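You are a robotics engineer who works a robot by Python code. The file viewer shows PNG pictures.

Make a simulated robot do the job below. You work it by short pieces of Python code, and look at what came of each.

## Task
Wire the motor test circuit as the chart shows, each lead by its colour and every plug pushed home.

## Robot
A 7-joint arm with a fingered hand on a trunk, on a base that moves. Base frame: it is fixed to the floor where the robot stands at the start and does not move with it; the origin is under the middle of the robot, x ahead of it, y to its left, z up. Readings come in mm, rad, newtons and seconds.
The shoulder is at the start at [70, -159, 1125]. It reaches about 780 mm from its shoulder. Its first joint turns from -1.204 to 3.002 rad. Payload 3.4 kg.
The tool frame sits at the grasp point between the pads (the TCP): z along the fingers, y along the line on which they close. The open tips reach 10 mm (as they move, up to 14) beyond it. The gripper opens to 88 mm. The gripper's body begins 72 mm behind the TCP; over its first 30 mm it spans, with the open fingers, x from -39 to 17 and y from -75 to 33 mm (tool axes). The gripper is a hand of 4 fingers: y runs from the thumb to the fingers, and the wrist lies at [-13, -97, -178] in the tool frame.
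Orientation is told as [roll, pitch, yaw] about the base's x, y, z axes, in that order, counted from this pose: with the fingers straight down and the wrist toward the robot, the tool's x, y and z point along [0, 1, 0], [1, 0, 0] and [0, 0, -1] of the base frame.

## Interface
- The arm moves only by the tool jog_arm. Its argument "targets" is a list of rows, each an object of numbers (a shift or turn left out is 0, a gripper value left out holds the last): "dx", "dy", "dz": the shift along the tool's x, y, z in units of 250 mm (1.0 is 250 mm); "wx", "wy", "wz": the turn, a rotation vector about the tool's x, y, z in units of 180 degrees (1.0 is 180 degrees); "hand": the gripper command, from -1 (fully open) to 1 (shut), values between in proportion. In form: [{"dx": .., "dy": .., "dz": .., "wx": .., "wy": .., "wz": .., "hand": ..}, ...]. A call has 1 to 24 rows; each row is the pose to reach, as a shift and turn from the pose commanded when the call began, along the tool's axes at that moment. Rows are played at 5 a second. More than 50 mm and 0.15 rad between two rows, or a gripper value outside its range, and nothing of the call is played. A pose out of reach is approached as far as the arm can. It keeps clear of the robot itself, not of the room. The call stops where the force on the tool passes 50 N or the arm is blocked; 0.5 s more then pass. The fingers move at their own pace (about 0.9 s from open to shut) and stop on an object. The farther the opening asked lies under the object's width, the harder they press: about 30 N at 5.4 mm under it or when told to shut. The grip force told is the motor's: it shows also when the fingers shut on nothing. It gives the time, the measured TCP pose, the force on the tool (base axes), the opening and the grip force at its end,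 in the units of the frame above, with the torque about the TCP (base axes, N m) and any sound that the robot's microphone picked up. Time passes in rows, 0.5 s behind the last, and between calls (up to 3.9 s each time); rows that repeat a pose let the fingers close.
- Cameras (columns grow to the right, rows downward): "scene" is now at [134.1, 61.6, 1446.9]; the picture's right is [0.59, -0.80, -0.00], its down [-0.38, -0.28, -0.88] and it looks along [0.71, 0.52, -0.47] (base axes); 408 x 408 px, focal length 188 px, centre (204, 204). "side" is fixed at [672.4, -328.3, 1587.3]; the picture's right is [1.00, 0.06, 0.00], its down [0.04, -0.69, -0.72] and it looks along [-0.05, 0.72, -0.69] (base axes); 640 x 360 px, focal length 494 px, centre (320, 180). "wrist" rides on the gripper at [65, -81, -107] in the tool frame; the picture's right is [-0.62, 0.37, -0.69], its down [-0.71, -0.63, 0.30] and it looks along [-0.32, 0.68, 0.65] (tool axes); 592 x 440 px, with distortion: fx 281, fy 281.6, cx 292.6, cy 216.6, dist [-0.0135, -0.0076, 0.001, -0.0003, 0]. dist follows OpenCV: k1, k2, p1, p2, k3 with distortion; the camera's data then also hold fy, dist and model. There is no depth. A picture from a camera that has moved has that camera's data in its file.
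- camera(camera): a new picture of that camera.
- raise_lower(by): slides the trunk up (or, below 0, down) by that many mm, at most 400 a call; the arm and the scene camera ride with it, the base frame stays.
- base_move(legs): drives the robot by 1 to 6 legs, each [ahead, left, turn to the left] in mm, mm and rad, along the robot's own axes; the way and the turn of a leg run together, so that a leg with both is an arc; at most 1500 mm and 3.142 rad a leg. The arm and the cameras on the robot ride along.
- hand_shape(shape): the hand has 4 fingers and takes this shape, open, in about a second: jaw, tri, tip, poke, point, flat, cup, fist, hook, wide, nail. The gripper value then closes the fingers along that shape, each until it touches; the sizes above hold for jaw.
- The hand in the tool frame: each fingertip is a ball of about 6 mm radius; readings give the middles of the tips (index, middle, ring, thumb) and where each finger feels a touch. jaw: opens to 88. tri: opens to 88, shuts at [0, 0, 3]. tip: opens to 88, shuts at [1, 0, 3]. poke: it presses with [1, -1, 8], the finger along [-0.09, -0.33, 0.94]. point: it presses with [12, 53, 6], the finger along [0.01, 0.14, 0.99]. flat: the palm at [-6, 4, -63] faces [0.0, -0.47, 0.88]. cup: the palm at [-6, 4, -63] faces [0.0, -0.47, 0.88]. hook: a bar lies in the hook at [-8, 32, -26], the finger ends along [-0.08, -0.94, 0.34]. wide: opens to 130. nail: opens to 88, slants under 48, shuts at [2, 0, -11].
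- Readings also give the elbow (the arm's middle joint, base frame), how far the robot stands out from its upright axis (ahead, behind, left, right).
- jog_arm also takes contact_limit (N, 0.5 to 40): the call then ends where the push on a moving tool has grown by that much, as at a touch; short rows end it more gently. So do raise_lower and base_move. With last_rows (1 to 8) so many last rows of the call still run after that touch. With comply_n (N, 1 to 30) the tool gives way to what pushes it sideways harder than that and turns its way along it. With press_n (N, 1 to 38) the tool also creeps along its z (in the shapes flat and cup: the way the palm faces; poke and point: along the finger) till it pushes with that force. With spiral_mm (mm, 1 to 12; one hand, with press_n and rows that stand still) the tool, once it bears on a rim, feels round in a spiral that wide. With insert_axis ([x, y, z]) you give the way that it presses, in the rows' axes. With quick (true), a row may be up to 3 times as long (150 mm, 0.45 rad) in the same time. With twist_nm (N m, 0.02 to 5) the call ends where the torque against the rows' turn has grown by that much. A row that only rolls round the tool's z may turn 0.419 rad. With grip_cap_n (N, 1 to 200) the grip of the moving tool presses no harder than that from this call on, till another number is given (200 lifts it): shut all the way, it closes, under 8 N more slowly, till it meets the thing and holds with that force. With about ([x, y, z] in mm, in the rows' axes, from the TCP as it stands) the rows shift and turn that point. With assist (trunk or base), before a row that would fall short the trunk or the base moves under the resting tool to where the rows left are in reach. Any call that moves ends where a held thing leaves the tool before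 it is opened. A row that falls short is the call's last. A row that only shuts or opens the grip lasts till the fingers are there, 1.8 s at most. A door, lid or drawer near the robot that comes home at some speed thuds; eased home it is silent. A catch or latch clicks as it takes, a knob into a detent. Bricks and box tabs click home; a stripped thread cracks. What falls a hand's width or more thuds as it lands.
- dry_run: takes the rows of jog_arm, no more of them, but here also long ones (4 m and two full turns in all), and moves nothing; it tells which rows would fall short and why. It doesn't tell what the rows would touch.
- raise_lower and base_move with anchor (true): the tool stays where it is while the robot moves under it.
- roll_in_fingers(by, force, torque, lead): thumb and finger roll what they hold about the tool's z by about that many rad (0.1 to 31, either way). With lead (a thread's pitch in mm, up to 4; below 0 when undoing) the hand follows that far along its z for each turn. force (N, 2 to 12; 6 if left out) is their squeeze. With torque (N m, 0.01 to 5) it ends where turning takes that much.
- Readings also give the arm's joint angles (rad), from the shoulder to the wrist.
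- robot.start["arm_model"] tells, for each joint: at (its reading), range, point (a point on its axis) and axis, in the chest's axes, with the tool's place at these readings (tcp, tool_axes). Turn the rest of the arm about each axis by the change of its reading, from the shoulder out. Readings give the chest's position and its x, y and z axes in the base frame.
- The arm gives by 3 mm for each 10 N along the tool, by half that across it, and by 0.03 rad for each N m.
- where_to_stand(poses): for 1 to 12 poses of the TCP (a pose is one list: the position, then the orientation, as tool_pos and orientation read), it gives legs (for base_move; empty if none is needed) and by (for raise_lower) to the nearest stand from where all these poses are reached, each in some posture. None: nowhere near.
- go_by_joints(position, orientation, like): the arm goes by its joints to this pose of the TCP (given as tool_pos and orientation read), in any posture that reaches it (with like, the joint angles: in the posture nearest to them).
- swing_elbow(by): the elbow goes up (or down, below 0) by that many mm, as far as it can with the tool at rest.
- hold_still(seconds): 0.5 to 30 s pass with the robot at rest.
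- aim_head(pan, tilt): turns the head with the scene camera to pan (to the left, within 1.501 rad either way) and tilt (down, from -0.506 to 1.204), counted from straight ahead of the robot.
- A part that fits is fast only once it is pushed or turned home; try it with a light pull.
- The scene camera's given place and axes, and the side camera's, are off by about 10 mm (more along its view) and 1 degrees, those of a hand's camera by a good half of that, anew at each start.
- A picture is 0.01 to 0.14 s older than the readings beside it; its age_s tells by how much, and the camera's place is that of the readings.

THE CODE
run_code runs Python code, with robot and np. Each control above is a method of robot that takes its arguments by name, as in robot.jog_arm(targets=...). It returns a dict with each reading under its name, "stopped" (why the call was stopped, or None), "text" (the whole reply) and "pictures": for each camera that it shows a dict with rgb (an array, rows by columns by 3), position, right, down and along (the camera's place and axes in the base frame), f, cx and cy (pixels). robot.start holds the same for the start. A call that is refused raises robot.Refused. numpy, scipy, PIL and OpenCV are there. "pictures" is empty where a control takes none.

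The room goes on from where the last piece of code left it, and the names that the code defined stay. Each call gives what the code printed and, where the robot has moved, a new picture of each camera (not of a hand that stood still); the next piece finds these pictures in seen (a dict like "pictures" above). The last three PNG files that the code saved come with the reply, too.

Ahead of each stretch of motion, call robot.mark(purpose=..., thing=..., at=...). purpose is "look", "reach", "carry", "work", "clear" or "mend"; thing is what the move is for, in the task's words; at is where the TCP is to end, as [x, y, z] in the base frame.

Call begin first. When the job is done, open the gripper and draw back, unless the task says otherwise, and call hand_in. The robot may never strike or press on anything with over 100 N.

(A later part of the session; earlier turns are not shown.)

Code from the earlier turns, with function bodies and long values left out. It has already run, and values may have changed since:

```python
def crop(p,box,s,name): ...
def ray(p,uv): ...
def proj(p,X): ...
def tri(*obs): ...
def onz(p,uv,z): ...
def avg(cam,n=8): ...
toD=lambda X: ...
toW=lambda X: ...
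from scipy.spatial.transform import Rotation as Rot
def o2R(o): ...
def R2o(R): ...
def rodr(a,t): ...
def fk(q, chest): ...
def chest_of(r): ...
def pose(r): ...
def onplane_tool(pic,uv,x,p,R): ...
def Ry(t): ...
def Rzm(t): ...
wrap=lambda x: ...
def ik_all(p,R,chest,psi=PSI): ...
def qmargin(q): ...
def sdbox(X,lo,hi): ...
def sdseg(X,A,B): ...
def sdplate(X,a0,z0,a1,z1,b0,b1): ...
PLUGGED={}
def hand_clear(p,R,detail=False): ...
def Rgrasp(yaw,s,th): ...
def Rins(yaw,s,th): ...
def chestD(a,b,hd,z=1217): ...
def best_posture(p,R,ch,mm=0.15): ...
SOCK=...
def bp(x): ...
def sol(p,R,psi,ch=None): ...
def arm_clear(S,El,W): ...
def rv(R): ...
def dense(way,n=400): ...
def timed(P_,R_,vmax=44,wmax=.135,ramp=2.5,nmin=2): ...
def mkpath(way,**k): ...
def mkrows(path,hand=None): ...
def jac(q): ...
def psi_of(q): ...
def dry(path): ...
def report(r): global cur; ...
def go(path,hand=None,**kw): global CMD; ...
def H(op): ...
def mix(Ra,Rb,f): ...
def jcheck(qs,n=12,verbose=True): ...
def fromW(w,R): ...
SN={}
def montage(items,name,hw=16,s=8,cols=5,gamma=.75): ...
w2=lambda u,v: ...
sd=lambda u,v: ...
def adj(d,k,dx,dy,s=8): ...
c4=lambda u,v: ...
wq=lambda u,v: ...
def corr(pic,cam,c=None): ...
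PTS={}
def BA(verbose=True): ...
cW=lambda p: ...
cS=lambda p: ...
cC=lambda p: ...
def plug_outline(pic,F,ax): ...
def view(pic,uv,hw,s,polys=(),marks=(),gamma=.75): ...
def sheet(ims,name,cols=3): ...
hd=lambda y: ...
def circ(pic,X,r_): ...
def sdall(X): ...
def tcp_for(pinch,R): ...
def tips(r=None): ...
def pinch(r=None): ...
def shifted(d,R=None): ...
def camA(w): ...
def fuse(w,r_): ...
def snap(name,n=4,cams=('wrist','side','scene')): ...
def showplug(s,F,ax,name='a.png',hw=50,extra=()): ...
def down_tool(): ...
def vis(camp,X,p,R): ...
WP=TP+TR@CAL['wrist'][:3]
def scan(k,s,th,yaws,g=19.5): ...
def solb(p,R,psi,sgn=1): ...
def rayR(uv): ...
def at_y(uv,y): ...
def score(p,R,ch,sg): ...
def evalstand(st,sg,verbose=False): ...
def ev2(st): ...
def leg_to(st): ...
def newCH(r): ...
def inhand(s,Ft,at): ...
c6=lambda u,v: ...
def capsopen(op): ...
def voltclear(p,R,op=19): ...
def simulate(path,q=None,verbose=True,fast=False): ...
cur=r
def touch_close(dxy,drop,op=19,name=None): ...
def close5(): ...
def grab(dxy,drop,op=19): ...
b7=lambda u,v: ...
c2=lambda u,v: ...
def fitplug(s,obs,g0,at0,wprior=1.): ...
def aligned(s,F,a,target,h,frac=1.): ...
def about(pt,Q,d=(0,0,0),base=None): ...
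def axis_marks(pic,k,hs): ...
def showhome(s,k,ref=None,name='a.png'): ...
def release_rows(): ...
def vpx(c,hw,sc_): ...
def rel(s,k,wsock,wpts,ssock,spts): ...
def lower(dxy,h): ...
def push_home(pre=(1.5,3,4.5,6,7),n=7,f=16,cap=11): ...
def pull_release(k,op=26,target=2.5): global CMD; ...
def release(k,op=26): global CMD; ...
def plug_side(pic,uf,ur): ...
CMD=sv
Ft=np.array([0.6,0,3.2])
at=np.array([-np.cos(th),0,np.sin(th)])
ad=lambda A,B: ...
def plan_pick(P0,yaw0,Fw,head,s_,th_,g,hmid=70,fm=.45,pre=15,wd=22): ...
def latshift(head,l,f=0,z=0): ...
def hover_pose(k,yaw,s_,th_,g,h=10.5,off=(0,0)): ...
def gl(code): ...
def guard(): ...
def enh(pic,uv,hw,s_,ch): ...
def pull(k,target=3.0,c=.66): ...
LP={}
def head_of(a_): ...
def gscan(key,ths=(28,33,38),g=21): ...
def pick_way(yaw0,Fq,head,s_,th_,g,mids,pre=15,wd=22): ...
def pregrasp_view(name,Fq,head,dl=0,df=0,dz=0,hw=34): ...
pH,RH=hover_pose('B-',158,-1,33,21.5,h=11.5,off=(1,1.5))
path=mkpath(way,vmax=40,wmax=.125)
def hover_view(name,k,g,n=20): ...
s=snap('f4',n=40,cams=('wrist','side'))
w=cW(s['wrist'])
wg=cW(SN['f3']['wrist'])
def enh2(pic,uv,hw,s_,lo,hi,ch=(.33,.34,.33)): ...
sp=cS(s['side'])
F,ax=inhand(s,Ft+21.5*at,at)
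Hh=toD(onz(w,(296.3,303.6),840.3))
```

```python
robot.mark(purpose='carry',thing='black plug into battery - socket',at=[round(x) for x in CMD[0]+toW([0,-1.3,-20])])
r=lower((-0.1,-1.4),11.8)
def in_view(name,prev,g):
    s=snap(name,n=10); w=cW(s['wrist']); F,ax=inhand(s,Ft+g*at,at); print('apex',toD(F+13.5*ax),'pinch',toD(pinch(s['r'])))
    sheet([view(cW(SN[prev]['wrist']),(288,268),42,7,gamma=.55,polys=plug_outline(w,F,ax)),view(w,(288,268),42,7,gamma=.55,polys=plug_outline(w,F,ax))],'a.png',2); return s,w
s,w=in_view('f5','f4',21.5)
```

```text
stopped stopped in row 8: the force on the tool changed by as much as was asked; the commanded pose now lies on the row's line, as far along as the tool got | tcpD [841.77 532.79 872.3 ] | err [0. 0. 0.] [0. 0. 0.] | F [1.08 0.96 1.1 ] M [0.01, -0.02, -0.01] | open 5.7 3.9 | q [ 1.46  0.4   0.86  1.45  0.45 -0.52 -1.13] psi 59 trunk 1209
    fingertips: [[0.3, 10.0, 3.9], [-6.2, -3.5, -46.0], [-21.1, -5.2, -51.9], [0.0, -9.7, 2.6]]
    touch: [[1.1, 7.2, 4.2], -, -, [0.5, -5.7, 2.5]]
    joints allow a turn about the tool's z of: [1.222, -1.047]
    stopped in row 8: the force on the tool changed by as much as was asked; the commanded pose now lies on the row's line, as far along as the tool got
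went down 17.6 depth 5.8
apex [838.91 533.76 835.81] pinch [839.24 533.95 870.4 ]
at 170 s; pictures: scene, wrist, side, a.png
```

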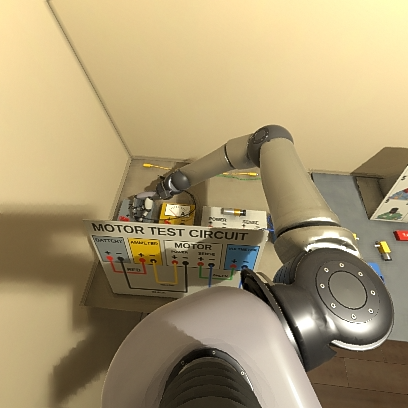

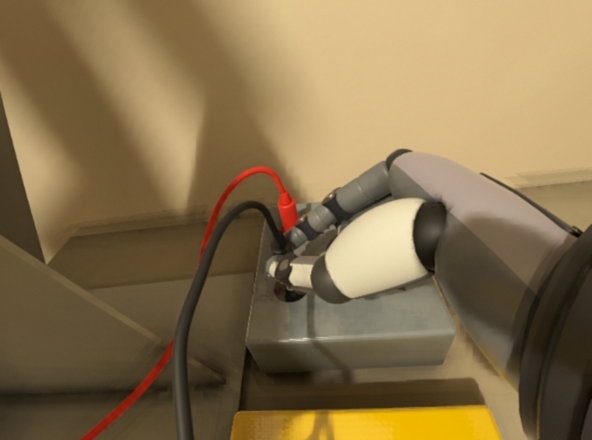

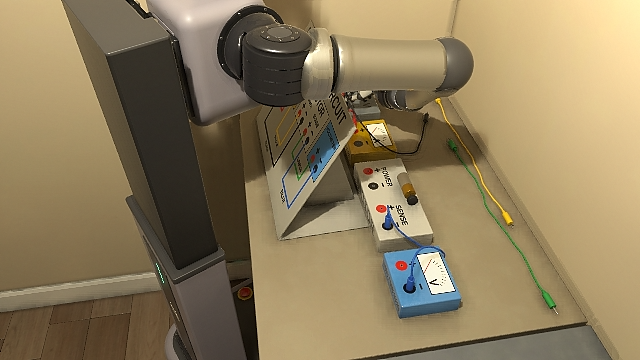

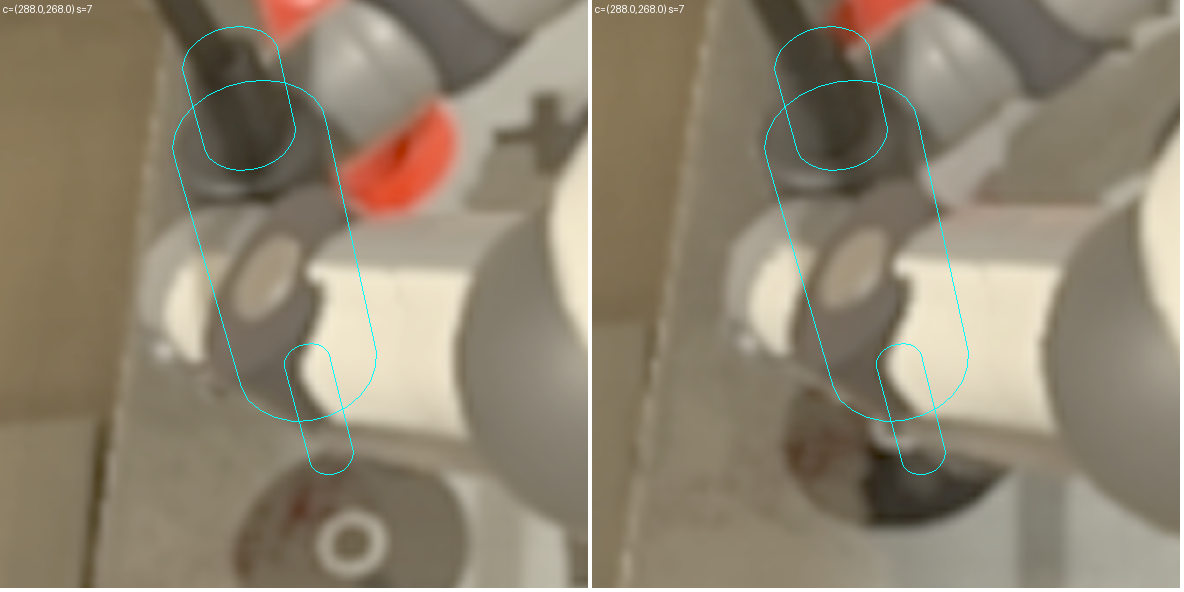

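```python
def push2(dxy=(0,0),pre=(2,4,6,7.5,8.5),n=7,f=17,cap=12):
    path=[shifted(toW([dxy[0]*min(1,(i+1)/3),dxy[1]*min(1,(i+1)/3),-z])) for i,z in enumerate(pre)]; path+=[path[-1]]*n
    return go(path,hand=1,press_n=f,insert_axis=down_tool(),grip_cap_n=cap)
robot.mark(purpose='work',thing='black plug, push home in battery -',at=[round(x) for x in CMD[0]+[0,0,-10]])
r=push2((-0.7,0))
s=snap('f6',n=6); print(pinch(s['r'])[2]-840.3); showhome(s,'B-')
if 'snap' in r['text']: r=pull('B-')
```

```text
stopped None | tcpD [843.34 532.07 857.8 ] | err [0. 0. 0.] [0. 0. 0.] | F [ 2.31 -4.22 15.2 ] M [-0.04, 0.09, -0.01] | open 5.9 12.5 | q [ 1.41  0.38  0.86  1.38  0.45 -0.55 -1.15] psi 59 trunk 1209
    mean force: [2.4, -2.3, 11.54]
    fingertips: [[5.8, 8.7, 3.6], [-7.2, -2.1, -49.4], [-22.2, -2.5, -55.3], [4.4, -9.3, 2.8]]
    touch: [[5.6, 6.0, 3.4], -, -, [4.8, -6.3, 3.6]]
    joints allow a turn about the tool's z of: [1.222, -0.873]
    heard: snap
19.223055641756446
stopped None | tcpD [841.04 532.77 860.4 ] | err [-2.3   0.7  -9.41] [-0.56 -0.45 -0.23] | F [ 1.92 -2.16 -1.6 ] M [-0.02, 0.0, 0.0] | open 4.8 7.3 | q [ 1.43  0.39  0.86  1.42  0.44 -0.52 -1.15] psi 59 trunk 1209
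    mean force: [2.71, -1.04, -1.06]
    fingertips: [[-0.3, 9.5, 3.8], [-7.2, -2.1, -49.4], [-22.2, -2.5, -55.3], [0.8, -8.6, 1.4]]
    touch: [[1.0, 6.2, 5.1], -, -, [2.1, -5.3, 3.8]]
    joints allow a turn about the tool's z of: [1.222, -1.047]
up 12.0 pinch height 19.0
at 174 s; pictures: scene, wrist, side, a.png, b.png
```

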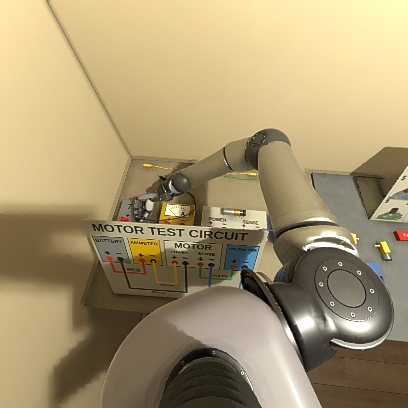

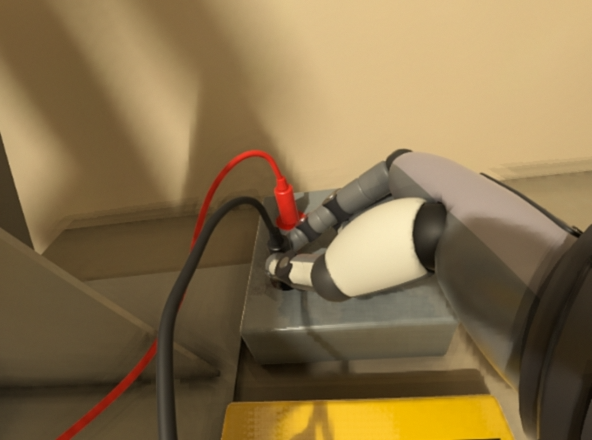

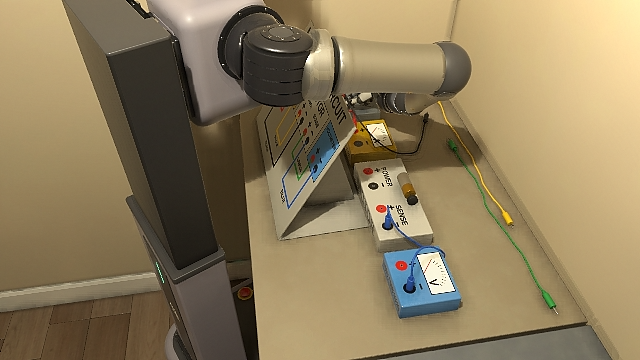

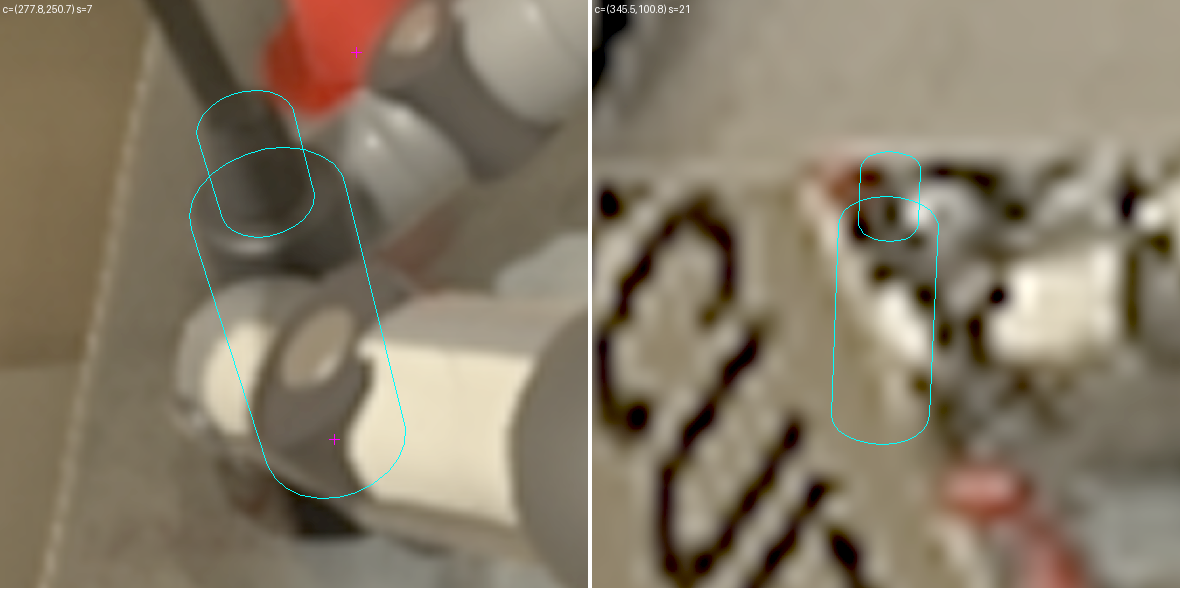

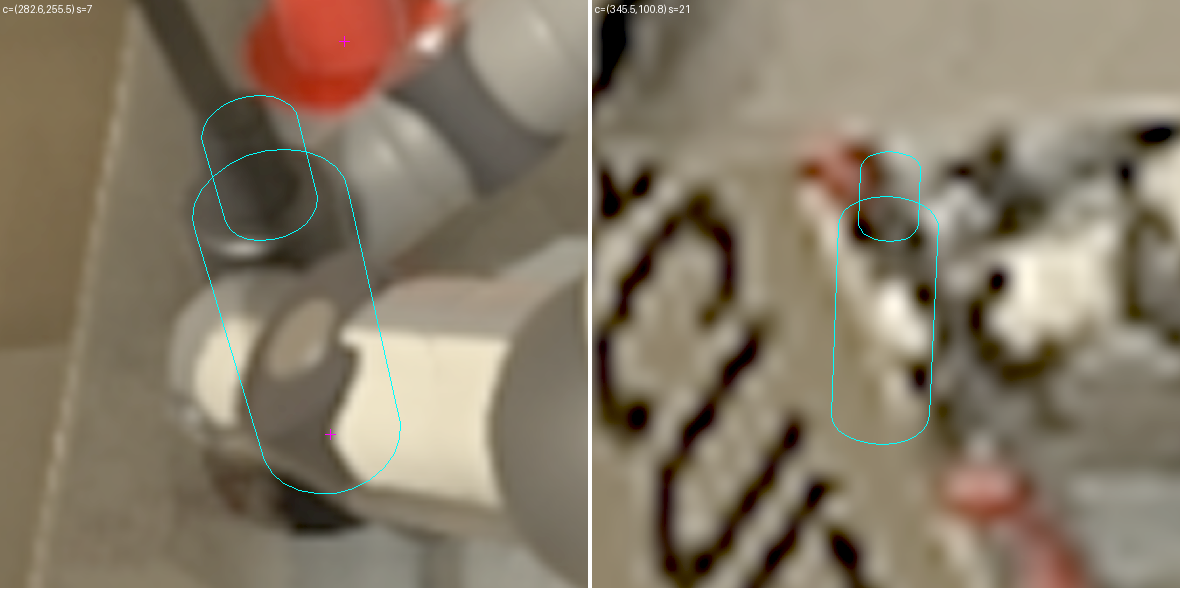

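```python
r=go([shifted([0,0,z]) for z in(1.3,2.1,2.1,2.1)],hand=1,grip_cap_n=7)
s=snap('f7',n=16); showhome(s,'B-',name='b.png'); sp=cS(s['side']); sc=cC(s['scene'])
sheet([view(sp,(426,119),14,21,gamma=.7),view(sp,(400,130),60,5,gamma=.7),view(sc,(178,190),30,10,gamma=.7)],'a.png',3)
```

```text
stopped None | tcpD [841.44 533.91 861.7 ] | err [ -1.9    1.84 -10.21] [-0.36 -0.28 -0.17] | F [ 1.88 -1.11 -3.3 ] M [0.01, -0.02, -0.02] | open 4.8 7.0 | q [ 1.44  0.39  0.86  1.42  0.45 -0.52 -1.15] psi 59 trunk 1209
    mean force: [2.13, -0.81, -3.81]
    fingertips: [[1.6, 9.3, 3.9], [-7.2, -2.1, -49.4], [-22.2, -2.5, -55.3], [0.2, -10.0, 3.4]]
    touch: [[1.0, 5.2, 4.4], -, -, [1.3, -4.8, 4.5]]
    joints allow a turn about the tool's z of: [1.222, -1.047]
at 175 s; pictures: scene, wrist, side, b.png, a.png
```

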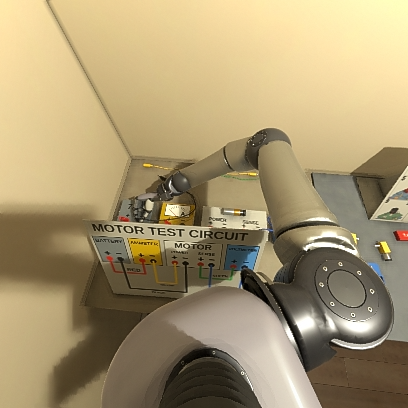

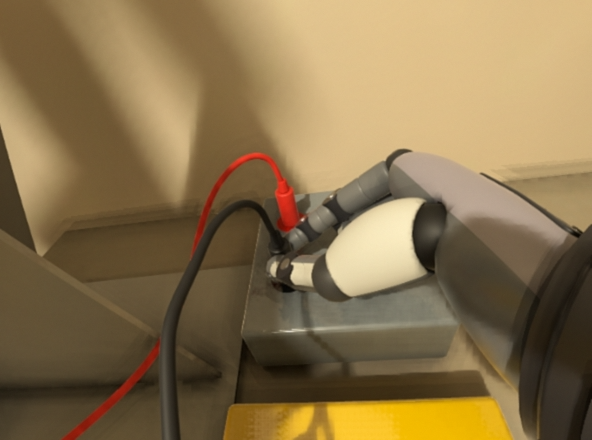

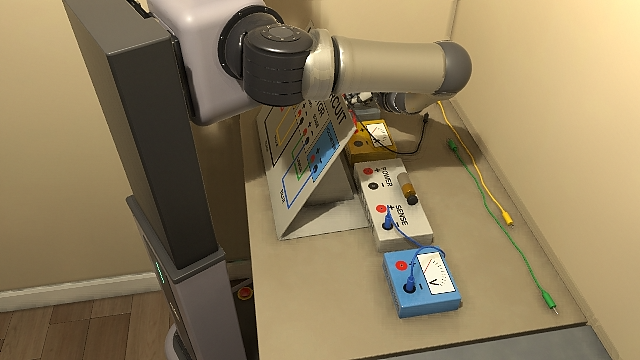

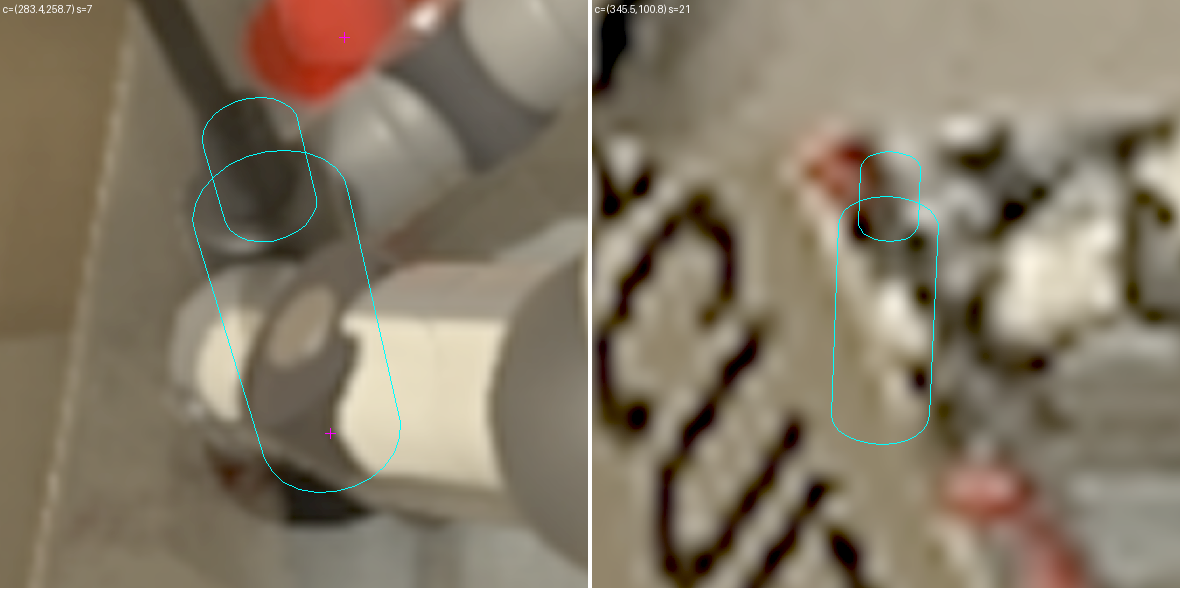

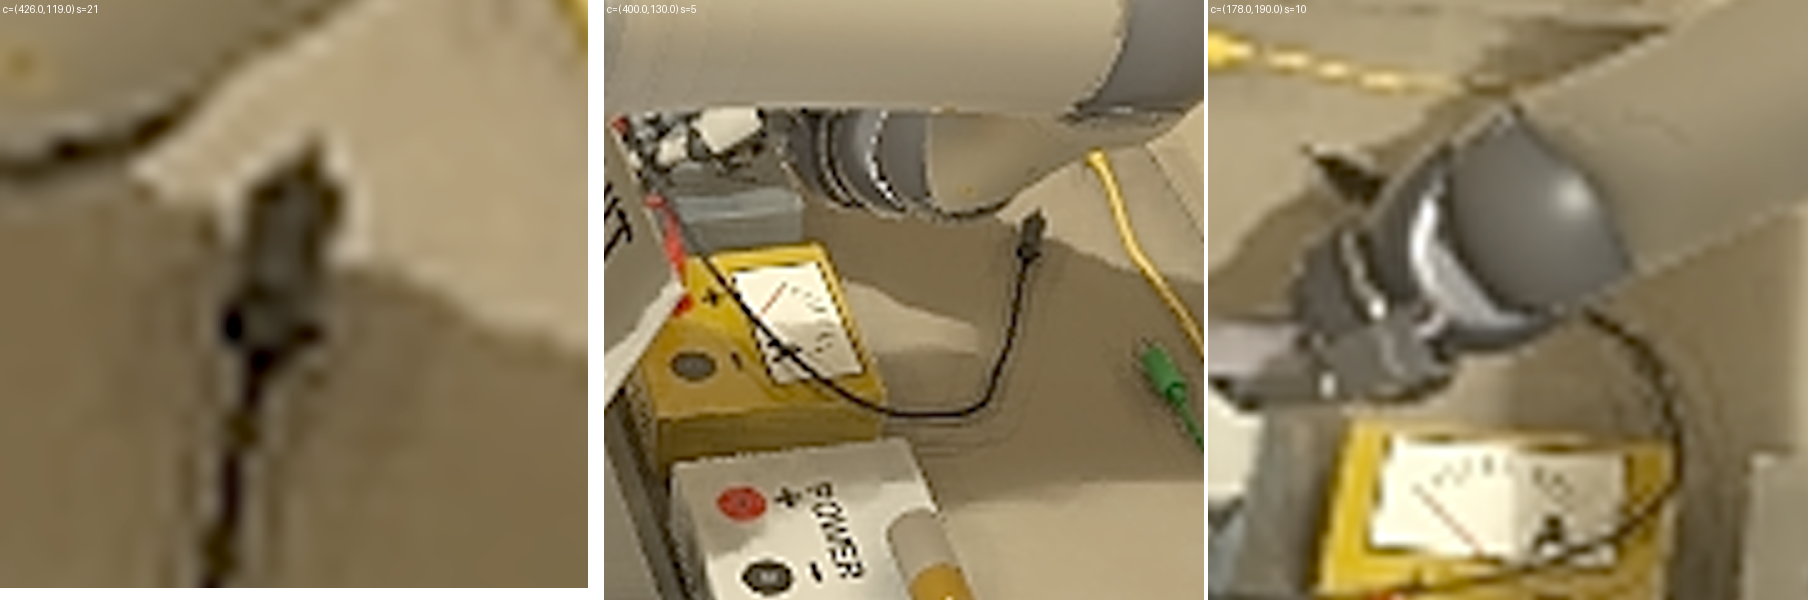

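```python
guard(); PLUGGED['B-']=SOCK['B-']
LP['kL']=plug_side(sp,(426.2,114.4),(425,120.5)); gscan('kL',(33,38))
Fk,ak=LP['kL']; hk=head_of(ak)
CMDs=CMD; CMD=pose(cur)
for s_,th_ in((1,36),(-1,33)):
    for mids in([(940,505,915,.45)],):
        way=pick_way(158,Fk,hk,s_,th_,20,mids); print(s_,ad(CMD[1],way[-1][1])); path=mkpath(way); o=simulate(path)
CMD=CMDs
for s_ in(1,-1): print('P-',s_); scan('P-',s_,36,range(150,230,10),g=16)
```

```text
front [1051.82  503.83  806.3 ] len 27.7 heading 63.5
kL 1 33 {'desk': (13, 1), 'boxes': (43, 16)} c48 psi12 d470 rng(12, 84) cam [959. 517. 935.]
kL 1 38 {'desk': (9, 1), 'boxes': (35, 17), 'plugA+': (41, 20)} c38 psi12 d466 rng(12, 84) cam [954. 507. 934.]
kL -1 33 {'desk': (13, 8), 'wall': (13, 20)} c10 psi40 d561 rngNone cam [1072.  344.  867.]
kL -1 38 {'desk': (12, 8), 'wall': (19, 20)} c16 psi56 d555 rng(-40, 80) cam [1070.  340.  857.]
1 96
0 [847. 532. 868.] [ 1.45  0.39  0.86  1.41  0.44 -0.54 -1.13] psi58 h15 a55 e0 (-52, 92)
3 [900. 514. 906.] [ 1.58  0.55  0.85  1.58  0.51 -0.35 -1.07] psi59 h59 a73 e0 (-68, 108)
6 [929. 507. 914.] [ 1.44  0.74  1.14  1.8   0.55  0.18 -1.11] psi76 h77 a66 e0 (-68, 119)
9 [964. 500. 912.] [ 1.25  0.77  1.39  1.89  0.35  0.66 -0.89] psi88 h81 a52 e0 (-64, 116)
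12 [1015.  490.  892.] [ 1.19  0.65  1.44  1.79  0.27  1.02 -0.7 ] psi92 h89 a36 e0 (-59, 108)
15 [1042.  484.  833.] [ 1.08  0.46  1.43  1.52  0.19  1.2  -0.53] psi94 h34 a7 e0 (-40, 92)
16 [1042.  484.  825.] [ 1.07  0.44  1.43  1.49  0.18  1.19 -0.52] psi94 h26 a4 e0 (-36, 92)
rows 17 min hand 15 min arm 4 qm 0.62 maxerr 0.2
-1 118
0 [847. 532. 868.] [ 1.45  0.39  0.86  1.41  0.44 -0.54 -1.13] psi58 h15 a55 e0 (-52, 92)
3 [899. 515. 905.] [ 1.58  0.41  0.81  1.33  0.33 -0.71 -1.18] psi53 h65 a72 e0 (-72, 104)
6 [924. 509. 914.] [ 1.62  0.4   0.84  1.26  0.18 -0.79 -1.41] psi54 h72 a69 e0 (-80, 108)
9 [950. 503. 914.] [ 1.63  0.4   0.87  1.21  0.04 -0.84 -1.68] psi55 h57 a54 e0 (-88, 112)
12 [989. 495. 905.] [ 1.59  0.39  0.91  1.1  -0.08 -0.9  -2.  ] psi57 h35 a32 e0 (-88, 116)
15 [1034.  486.  878.] [ 1.49  0.36  0.98  0.9  -0.19 -0.97 -2.4 ] psi59 h10 a7 e0 (-92, 116)
18 [1042.  485.  825.] [ 1.34  0.3   1.03  0.73 -0.23 -0.98 -2.66] psi61 h13 a10 e0 (-80, 104)
rows 19 min hand 9 min arm 6 qm 0.34 maxerr 0.3
P- 1
150 {'boxes': 17, 'motor': 9} c97 psi-4 d446 rng(-32, 84) vis side 7 12 wrist 21 27
160 {'boxes': 17, 'motor': 13} c97 psi-4 d450 rng(-24, 76) vis side 8 14 wrist 21 27
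170 {'boxes': 17, 'motor': 17} c98 psi-8 d451 rng(-16, 72) vis side 9 15 wrist 21 27
180 {'boxes': 17, 'motor': 15} c95 psi-12 d449 rng(-12, 68) vis side 9 15 wrist 21 27
190 {'boxes': 17, 'motor': 11} c89 psi-4 d446 rng(-4, 64) vis side 10 16 wrist 21 27
200 {'boxes': 16, 'motor': 9} c86 psi8 d439 rng(0, 59) vis side 11 17 wrist 21 27
210 {'boxes': 14, 'motor': 7} c67 psi8 d431 rng(8, 59) vis side 12 18 wrist 21 27
220 {'boxes': 14, 'motor': 7} c51 psi16 d420 rng(12, 59) vis side 13 19 wrist 21 27
P- -1
170 {'boxes': 7, 'motor': 0} c72 psi-44 d420 rng(-59, 88) vis side 7 13 wrist -5 -2
180 {'boxes': 7, 'motor': 2} c76 psi-40 d434 rng(-56, 96) vis side 8 14 wrist -5 -2
190 {'boxes': 7, 'motor': 4} c84 psi-24 d446 rng(-52, 104) vis side 9 15 wrist -5 -2
200 {'boxes': 7, 'motor': 9} c89 psi0 d456 rng(-44, 108) vis side 10 16 wrist -5 -2
210 {'boxes': 7, 'motor': 8} c87 psi-12 d464 rng(-40, 108) vis side 12 17 wrist -5 -2
220 {'boxes': 7, 'motor': 7} c87 psi0 d469 rng(-32, 104) vis side 13 19 wrist -5 -2
at 175 s; pictures: none, as the robot has not moved
```

```python
CMDs=CMD; CMD=pose(cur)
def rvm(v): return Rot.from_rotvec(v).as_matrix()
def evalpath(way,q=None,**k):
    path=mkpath(way,**k); o=simulate(path,q=q,verbose=False,fast=True)
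    return path,o,min(x[2] for x in o[1:]),min(x[3] for x in o),min(qmargin(x[0]) for x in o),max(x[4] for x in o)
base=pick_way(158,Fk,hk,1,35,19.5,[(945,500,915,.45)])
print(solb(*base[-1],55,1),solb(*base[-1],35,1))
import itertools,time
t0=time.time(); res=[]
for v in itertools.product((-.35,0,.35),repeat=3):
    way=list(base); way[1]=(base[1][0],rvm(toW(v))@base[1][1])
    path,o,hc,ac,qm,er=evalpath(way); res.append((round(o[-1][1]),v,len(path),round(hc),round(ac),round(qm,2),round(er,1)))
for x in sorted(res)[:12]: print(x)
print(time.time()-t0); CMD=CMDs
```

```text
[ 1.52  0.22  0.78  1.48  0.52  1.04 -0.07] [1.66 0.03 0.51 1.48 0.65 0.91 0.16]
(26, (-0.35, 0.35, 0.35), 19, 26, 55, np.float64(0.34), np.float64(0.3))
(29, (-0.35, 0.35, -0.35), 19, 26, 55, np.float64(0.37), np.float64(0.3))
(29, (-0.35, 0.35, 0), 19, 26, 55, np.float64(0.37), np.float64(0.3))
(39, (-0.35, 0, 0.35), 19, 26, 55, np.float64(0.47), np.float64(0.3))
(48, (-0.35, 0, 0), 18, 26, 55, np.float64(0.56), np.float64(0.3))
(54, (-0.35, 0, -0.35), 17, 26, 55, np.float64(0.6), np.float64(0.3))
(57, (0, 0.35, 0.35), 18, 26, 55, np.float64(0.64), np.float64(0.3))
(62, (-0.35, -0.35, 0.35), 20, 26, 55, np.float64(0.66), np.float64(0.2))
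(69, (0, 0.35, 0), 18, 26, 47, np.float64(0.73), np.float64(0.3))
(72, (-0.35, -0.35, 0), 19, 26, 42, np.float64(0.56), np.float64(0.2))
(79, (0, 0, 0.35), 17, 26, 31, np.float64(0.74), np.float64(0.2))
(82, (-0.35, -0.35, -0.35), 18, 26, 24, np.float64(0.5), np.float64(0.3))
5.203501224517822
at 175 s; pictures: none, as the robot has not moved
```

```python
r=release('B-')
way=pick_way(158,Fk,hk,1,35,19.5,[(945,500,915,.45)]); way[1]=(way[1][0],rvm(toW([-.33,.1,0]))@way[1][1])
path=mkpath(way); o=simulate(path); dry(path)
ok=min(x[3] for x in o)>30 and min(x[2] for x in o[1:])>15
t_=robot.dry_run(targets=mkrows(path))['text']
if ok and 'every row is in reach' in t_:
    robot.mark(purpose='reach',thing='second black plug',at=[round(x) for x in way[-1][0]])
    n=len(path); r=go(path,hand=[H(26)]*6+[H(21)]*(n-6))
    s=snap('g1',n=16); pregrasp_view('g1',Fk,hk,hw=40)
```

```text
stopped None | tcpD [840.77 532.53 863.5 ] | err [-2.57  0.46 -7.41] [-0.36 -0.28 -0.17] | F [ 0.61 -0.06 -0.1 ] M [0.02, 0.02, 0.01] | open 26.3 0.0 | q [ 1.44  0.39  0.86  1.42  0.45 -0.52 -1.15] psi 59 trunk 1209
    mean force: [0.16, 0.38, 0.24]
    fingertips: [[0.0, 19.9, 3.8], [-8.4, -2.4, -40.6], [-20.4, -6.4, -47.6], [0.0, -20.3, 3.8]]
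    joints allow a turn about the tool's z of: [1.222, -1.047]
0 [846. 530. 870.] [ 1.45  0.4   0.86  1.42  0.44 -0.54 -1.13] psi59 h16 a55 e0 (-52, 92)
3 [898. 512. 904.] [ 1.72  0.42  0.7   1.54  0.46 -0.42 -0.89] psi48 h57 a88 e0 (-72, 108)
6 [925. 505. 913.] [ 1.95  0.3   0.52  1.69  0.59 -0.13 -0.63] psi37 h78 a111 e0 (-84, 112)
9 [955. 498. 914.] [ 2.06  0.19  0.47  1.78  0.76  0.18 -0.44] psi30 h89 a119 e0 (-84, 112)
12 [1001.  491.  900.] [ 1.94  0.24  0.57  1.77  0.69  0.6  -0.23] psi38 h90 a107 e0 (-76, 108)
15 [1042.  485.  858.] [1.71 0.17 0.62 1.59 0.59 0.94 0.04] psi43 h59 a84 e0 (-48, 100)
17 [1042.  485.  825.] [1.61 0.12 0.62 1.48 0.6  0.97 0.06] psi43 h26 a55 e0 (-36, 92)
rows 18 min hand 16 min arm 55 qm 0.52 maxerr 0.3
dry: every row is in reach
stopped None | tcpD [1039.83  485.82  823.8 ] | err [-2.48  1.11 -0.82] [0.31 0.1  0.05] | F [-0.75 -0.11  0.6 ] M [0.02, 0.01, 0.0] | open 22.1 0.0 | q [1.6  0.12 0.62 1.49 0.59 0.97 0.07] psi 44 trunk 1209
    fingertips: [[-0.3, 16.3, 2.4], [-7.4, -3.4, -39.9], [-20.4, -6.4, -47.6], [0.4, -17.0, 2.2]]
    joints allow a turn about the tool's z of: [6.283, -4.712]
pinch rel: along -20.2 left 2.4 up 15.8
at 181 s; pictures: scene, wrist, side, a.png
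```

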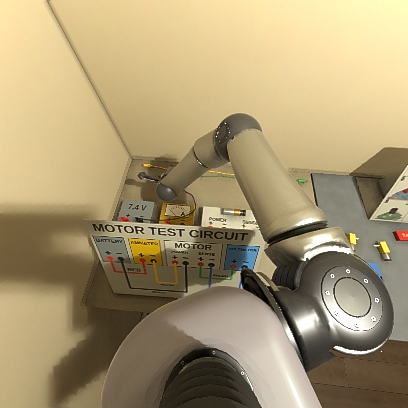

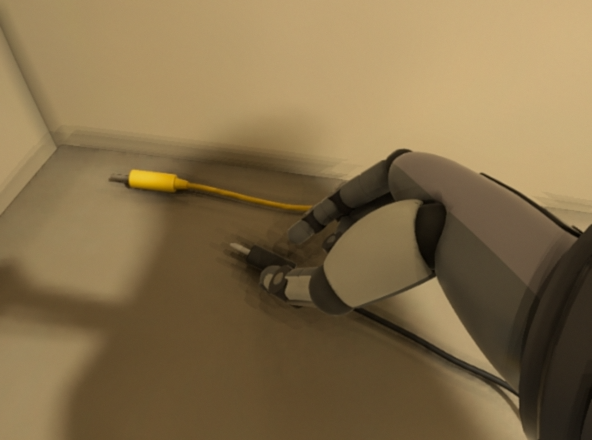

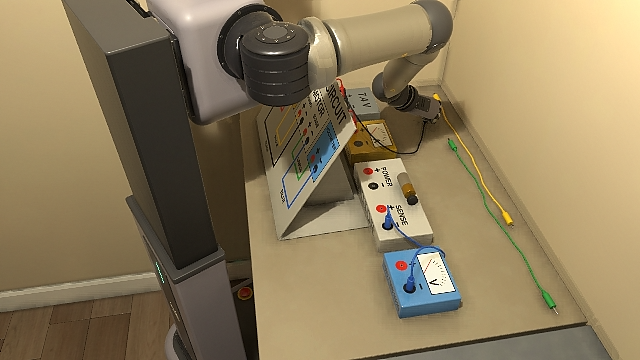

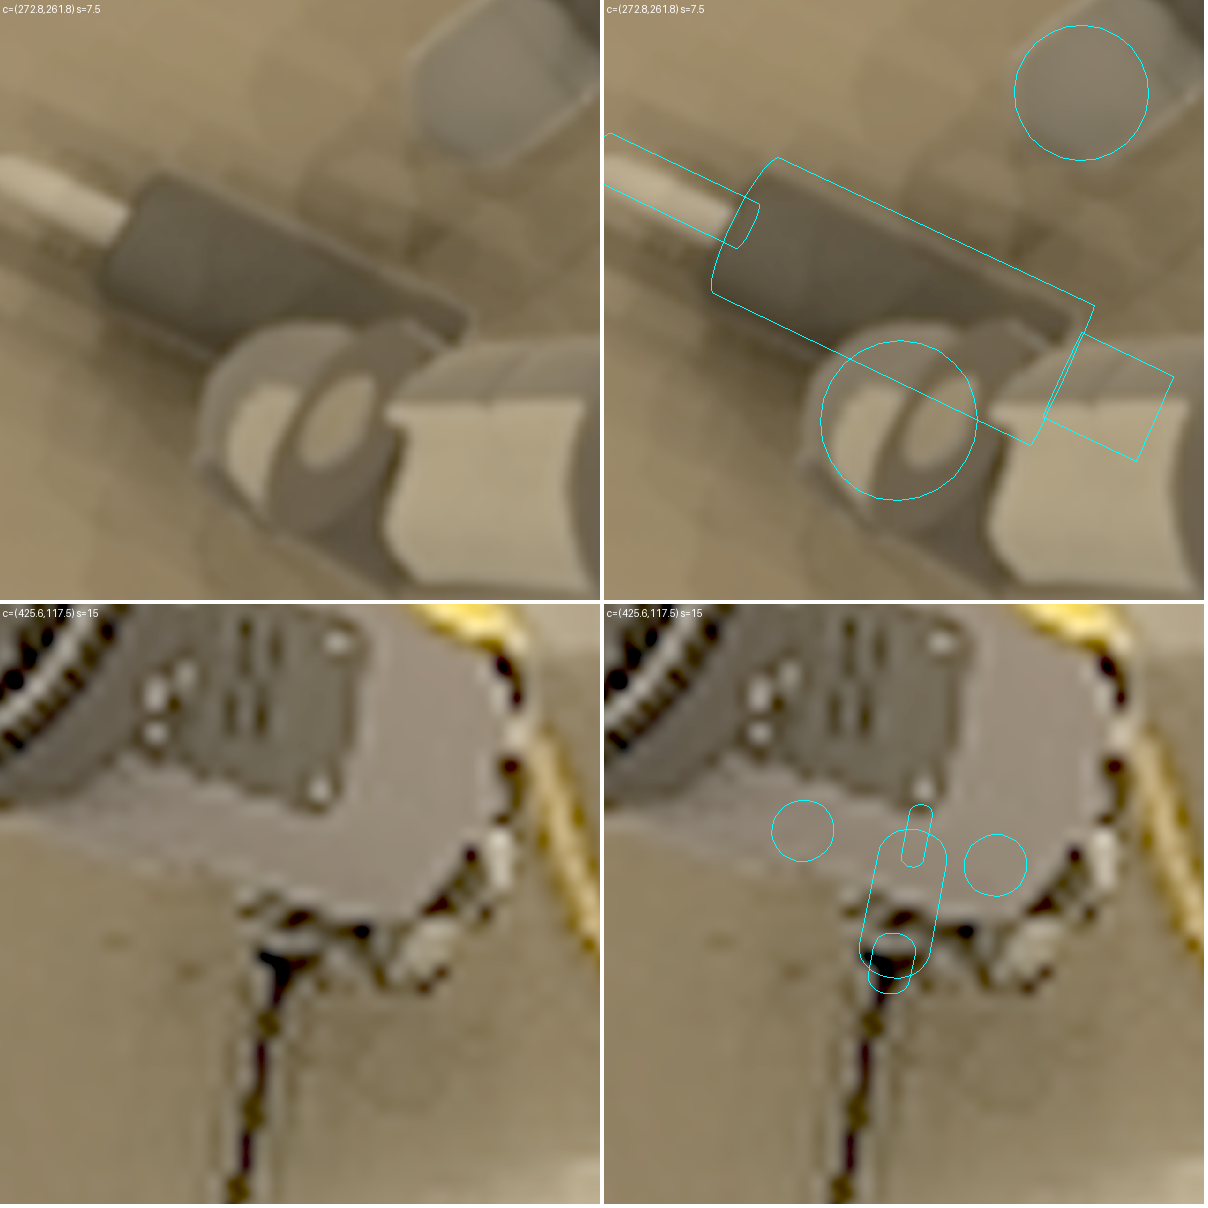

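```python
d=toD(latshift(hk,-1.2,0.7))
robot.mark(purpose='reach',thing='second black plug',at=[round(x) for x in CMD[0]+toW([d[0],d[1],-14])])
r=grab(d[:2],14,op=21)
th=np.radians(35); Ft=np.array([0.3,0,3.2]); at=np.array([np.cos(th),0,np.sin(th)])
s=snap('g2',n=12); w=cW(s['wrist']); F,ax=inhand(s,Ft+19.5*at,at); print(toD(F),toD(ax),toD(Fk)); showplug(s,F,ax,hw=55)
```

```text
stopped None | tcpD [1041.67  485.34  809.7 ] | err [0. 0. 0.] [0. 0. 0.] | F [0.22 0.05 4.1 ] M [0.0, 0.0, -0.01] | open 6.3 4.9 | q [1.56 0.1  0.61 1.43 0.57 0.96 0.08] psi 44 trunk 1209
    mean force: [-0.16, -0.4, 4.55]
    fingertips: [[0.7, 8.3, 4.3], [-7.2, -2.9, -42.3], [-21.0, -6.2, -50.2], [0.9, -10.8, 2.9]]
    touch: [[-1.1, 5.7, 5.8], -, -, [0.1, -7.7, 3.8]]
    joints allow a turn about the tool's z of: [6.283, -4.712]
[[1050.45  484.38  806.58]
 [1033.07  492.32  807.87]]
[1051.79  504.93  807.59] [0.44 0.9  0.  ] [1051.82  503.83  806.3 ]
at 184 s; pictures: scene, wrist, side, a.png
```

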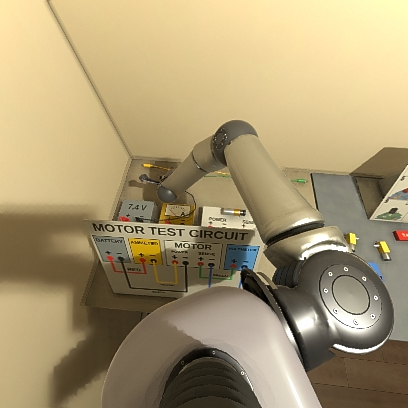

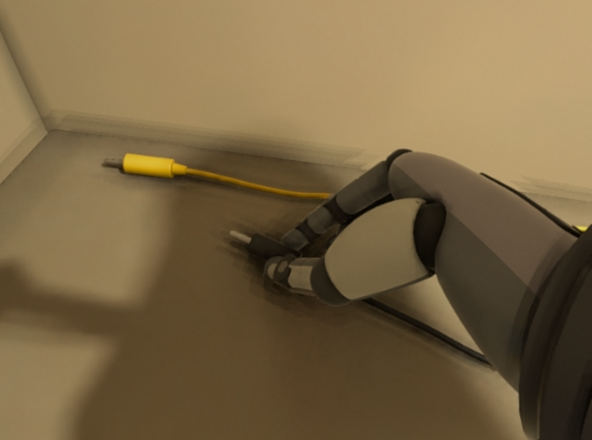

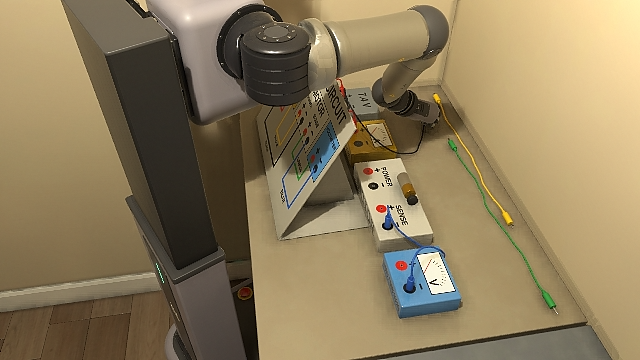

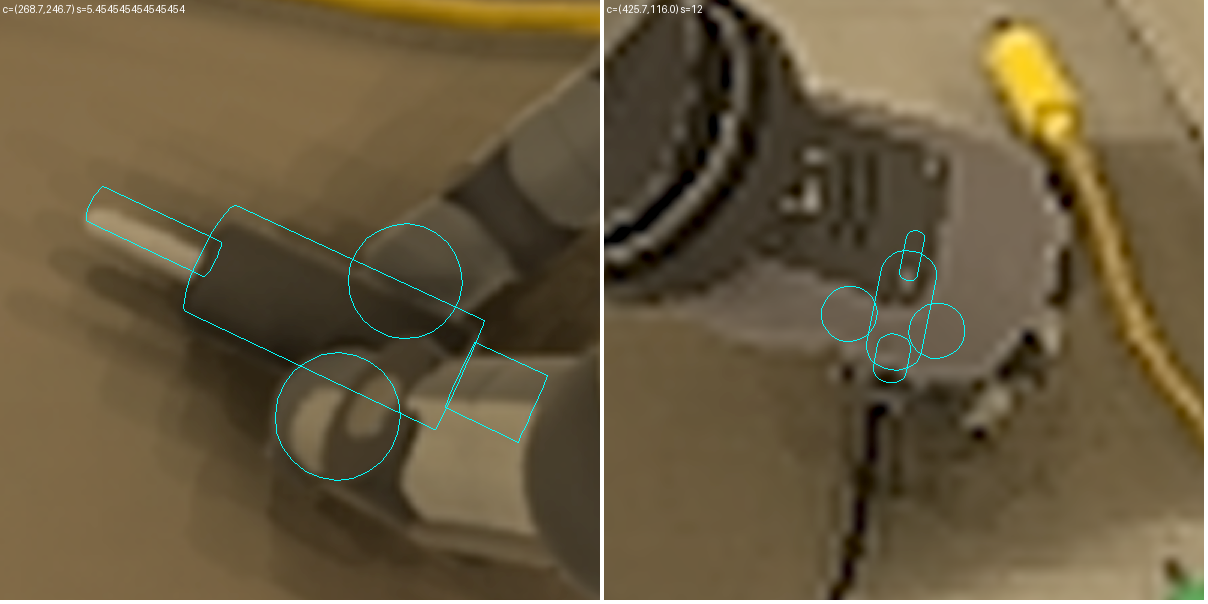

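```python
guard()
yw=175
pH,RH=hover_pose('P-',yw,1,35,19.5,h=11,off=(0.5,0.5))
pa,Ra=CMD
way=[(pa+[0,0,25],Ra),(toW([1025,425,892]),mix(Ra,RH,.25)),(toW([975,310,920]),mix(Ra,RH,.65)),(toW([885,256,912]),mix(Ra,RH,.97)),(pH+toW([8,2,8]),RH),(pH,RH)]
path=mkpath(way,vmax=40,wmax=.125); o=simulate(path); dry(path)
for p,R in path[::2]: print(np.round(toD(p+R@(Ft+33*at))),np.round(toD(p+R@WP)),hand_clear(p,R,True))
print(hand_clear(pH-[0,0,29],RH,True))
```

```text
0 [1042.  485.  817.] [1.58 0.11 0.62 1.46 0.58 0.97 0.08] psi44 h19 a49 e0 (-32, 92)
4 [1029.  438.  886.] [ 1.85  0.24  0.69  1.64  1.2   1.   -0.33] psi45 h87 a103 e0 (-76, 108)
8 [1005.  367.  911.] [ 1.89  0.37  0.77  1.56  1.72  1.27 -0.72] psi49 h93 a107 e0 (-96, 116)
12 [965. 300. 920.] [ 1.84  0.44  0.76  1.44  2.04  1.59 -0.87] psi50 h66 a75 e0 (-96, 116)
16 [889. 258. 913.] [ 1.75  0.45  0.66  1.41  2.35  1.77 -0.84] psi45 h46 a73 e0 (-84, 112)
19 [831. 238. 886.] [ 1.71  0.51  0.62  1.6   2.35  1.64 -0.73] psi46 h36 a86 e0 (-72, 116)
rows 20 min hand 19 min arm 49 qm 0.24 maxerr 0.3
dry: every row is in reach
[1057.  517.  815.] [957. 515. 943.] {'desk': (19, 1)}
[1055.  500.  859.] [967. 511. 995.] {}
[1048.  465.  874.] [ 989.  499. 1022.] {}
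[1039.  431.  881.] [1013.  486. 1032.] {}
[1023.  386.  887.] [1032.  457. 1033.] {}
[1002.  341.  890.] [1046.  424. 1023.] {}
[976. 309. 888.] [1053.  398. 1000.] {}
[942. 285. 884.] [1048.  373.  970.] {}
[888. 259. 877.] [1018.  340.  933.] {}
[834. 240. 857.] [969. 318. 903.] {'motor': (39, 7)}
{'boxes': (16, 8), 'motor': (14, 6)}
at 184 s; pictures: scene, wrist, side
```

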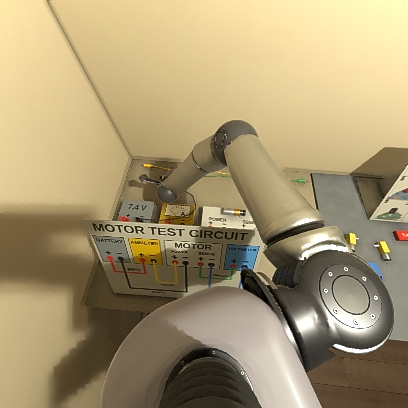

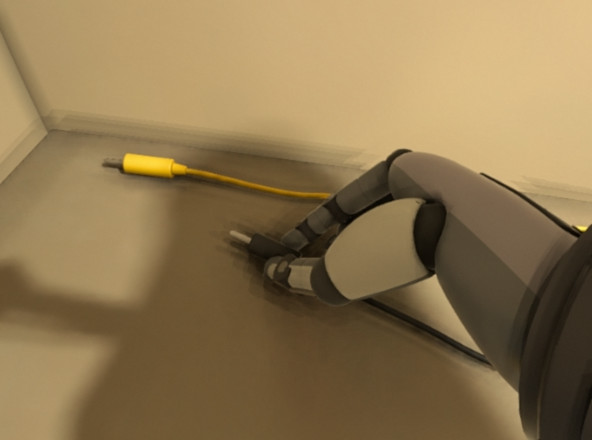

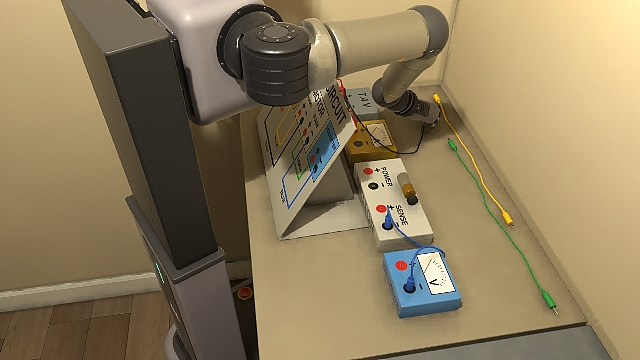

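```python
robot.mark(purpose='carry',thing='second black plug to motor POWER - socket',at=[round(x) for x in pH])
r=go(path,hand=1,grip_cap_n=5)
def hover_view2(name,k,g,n=20):
    s=snap(name,n=n); w=cW(s['wrist']); sp=cS(s['side']); F,ax=inhand(s,Ft+g*at,at); A_=F+13.5*ax; print('apex',toD(A_),'sock',toD(PTS[k]),'w',proj(w,PTS[k]),proj(w,A_),'s',proj(sp,PTS[k]),proj(sp,A_))
    cw=np.round((proj(w,PTS[k])+proj(w,F))/2); cs=np.round((proj(sp,PTS[k])+proj(sp,F))/2)
    sheet([view(w,cw,30,10,gamma=.6),view(w,cw,30,10,gamma=.6,polys=plug_outline(w,F,ax),marks=[proj(w,PTS[k])]),view(sp,cs,12,25,gamma=.7),view(sp,cs,12,25,gamma=.7,polys=plug_outline(sp,F,ax),marks=[proj(sp,PTS[k])])],'a.png',2); return s,w,sp
s,w,sp=hover_view2('g3','P-',19.5)
```

```text
stopped None | tcpD [833.3  239.27 885.2 ] | err [ 2.37  1.   -0.95] [-0.11  0.07  0.3 ] | F [ 0.07 -0.12  0.  ] M [0.0, -0.01, 0.01] | open 6.8 2.7 | q [ 1.67  0.54  0.68  1.59  2.31  1.68 -0.7 ] psi 50 trunk 1209
    fingertips: [[0.7, 8.3, 4.3], [-7.7, -1.3, -46.0], [-20.9, -5.3, -52.1], [0.7, -11.0, 2.8]]
    touch: [[-0.5, 6.1, 4.0], -, -, [0.1, -6.8, 2.7]]
    joints allow a turn about the tool's z of: [3.665, -2.269]
apex [830.04 239.3  849.98] sock [828.32 237.96 840.3 ] w [217.83 222.36] [231.43 229.27] s [372.71 185.52] [373.65 181.75]
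at 189 s; pictures: scene, wrist, side, a.png
```

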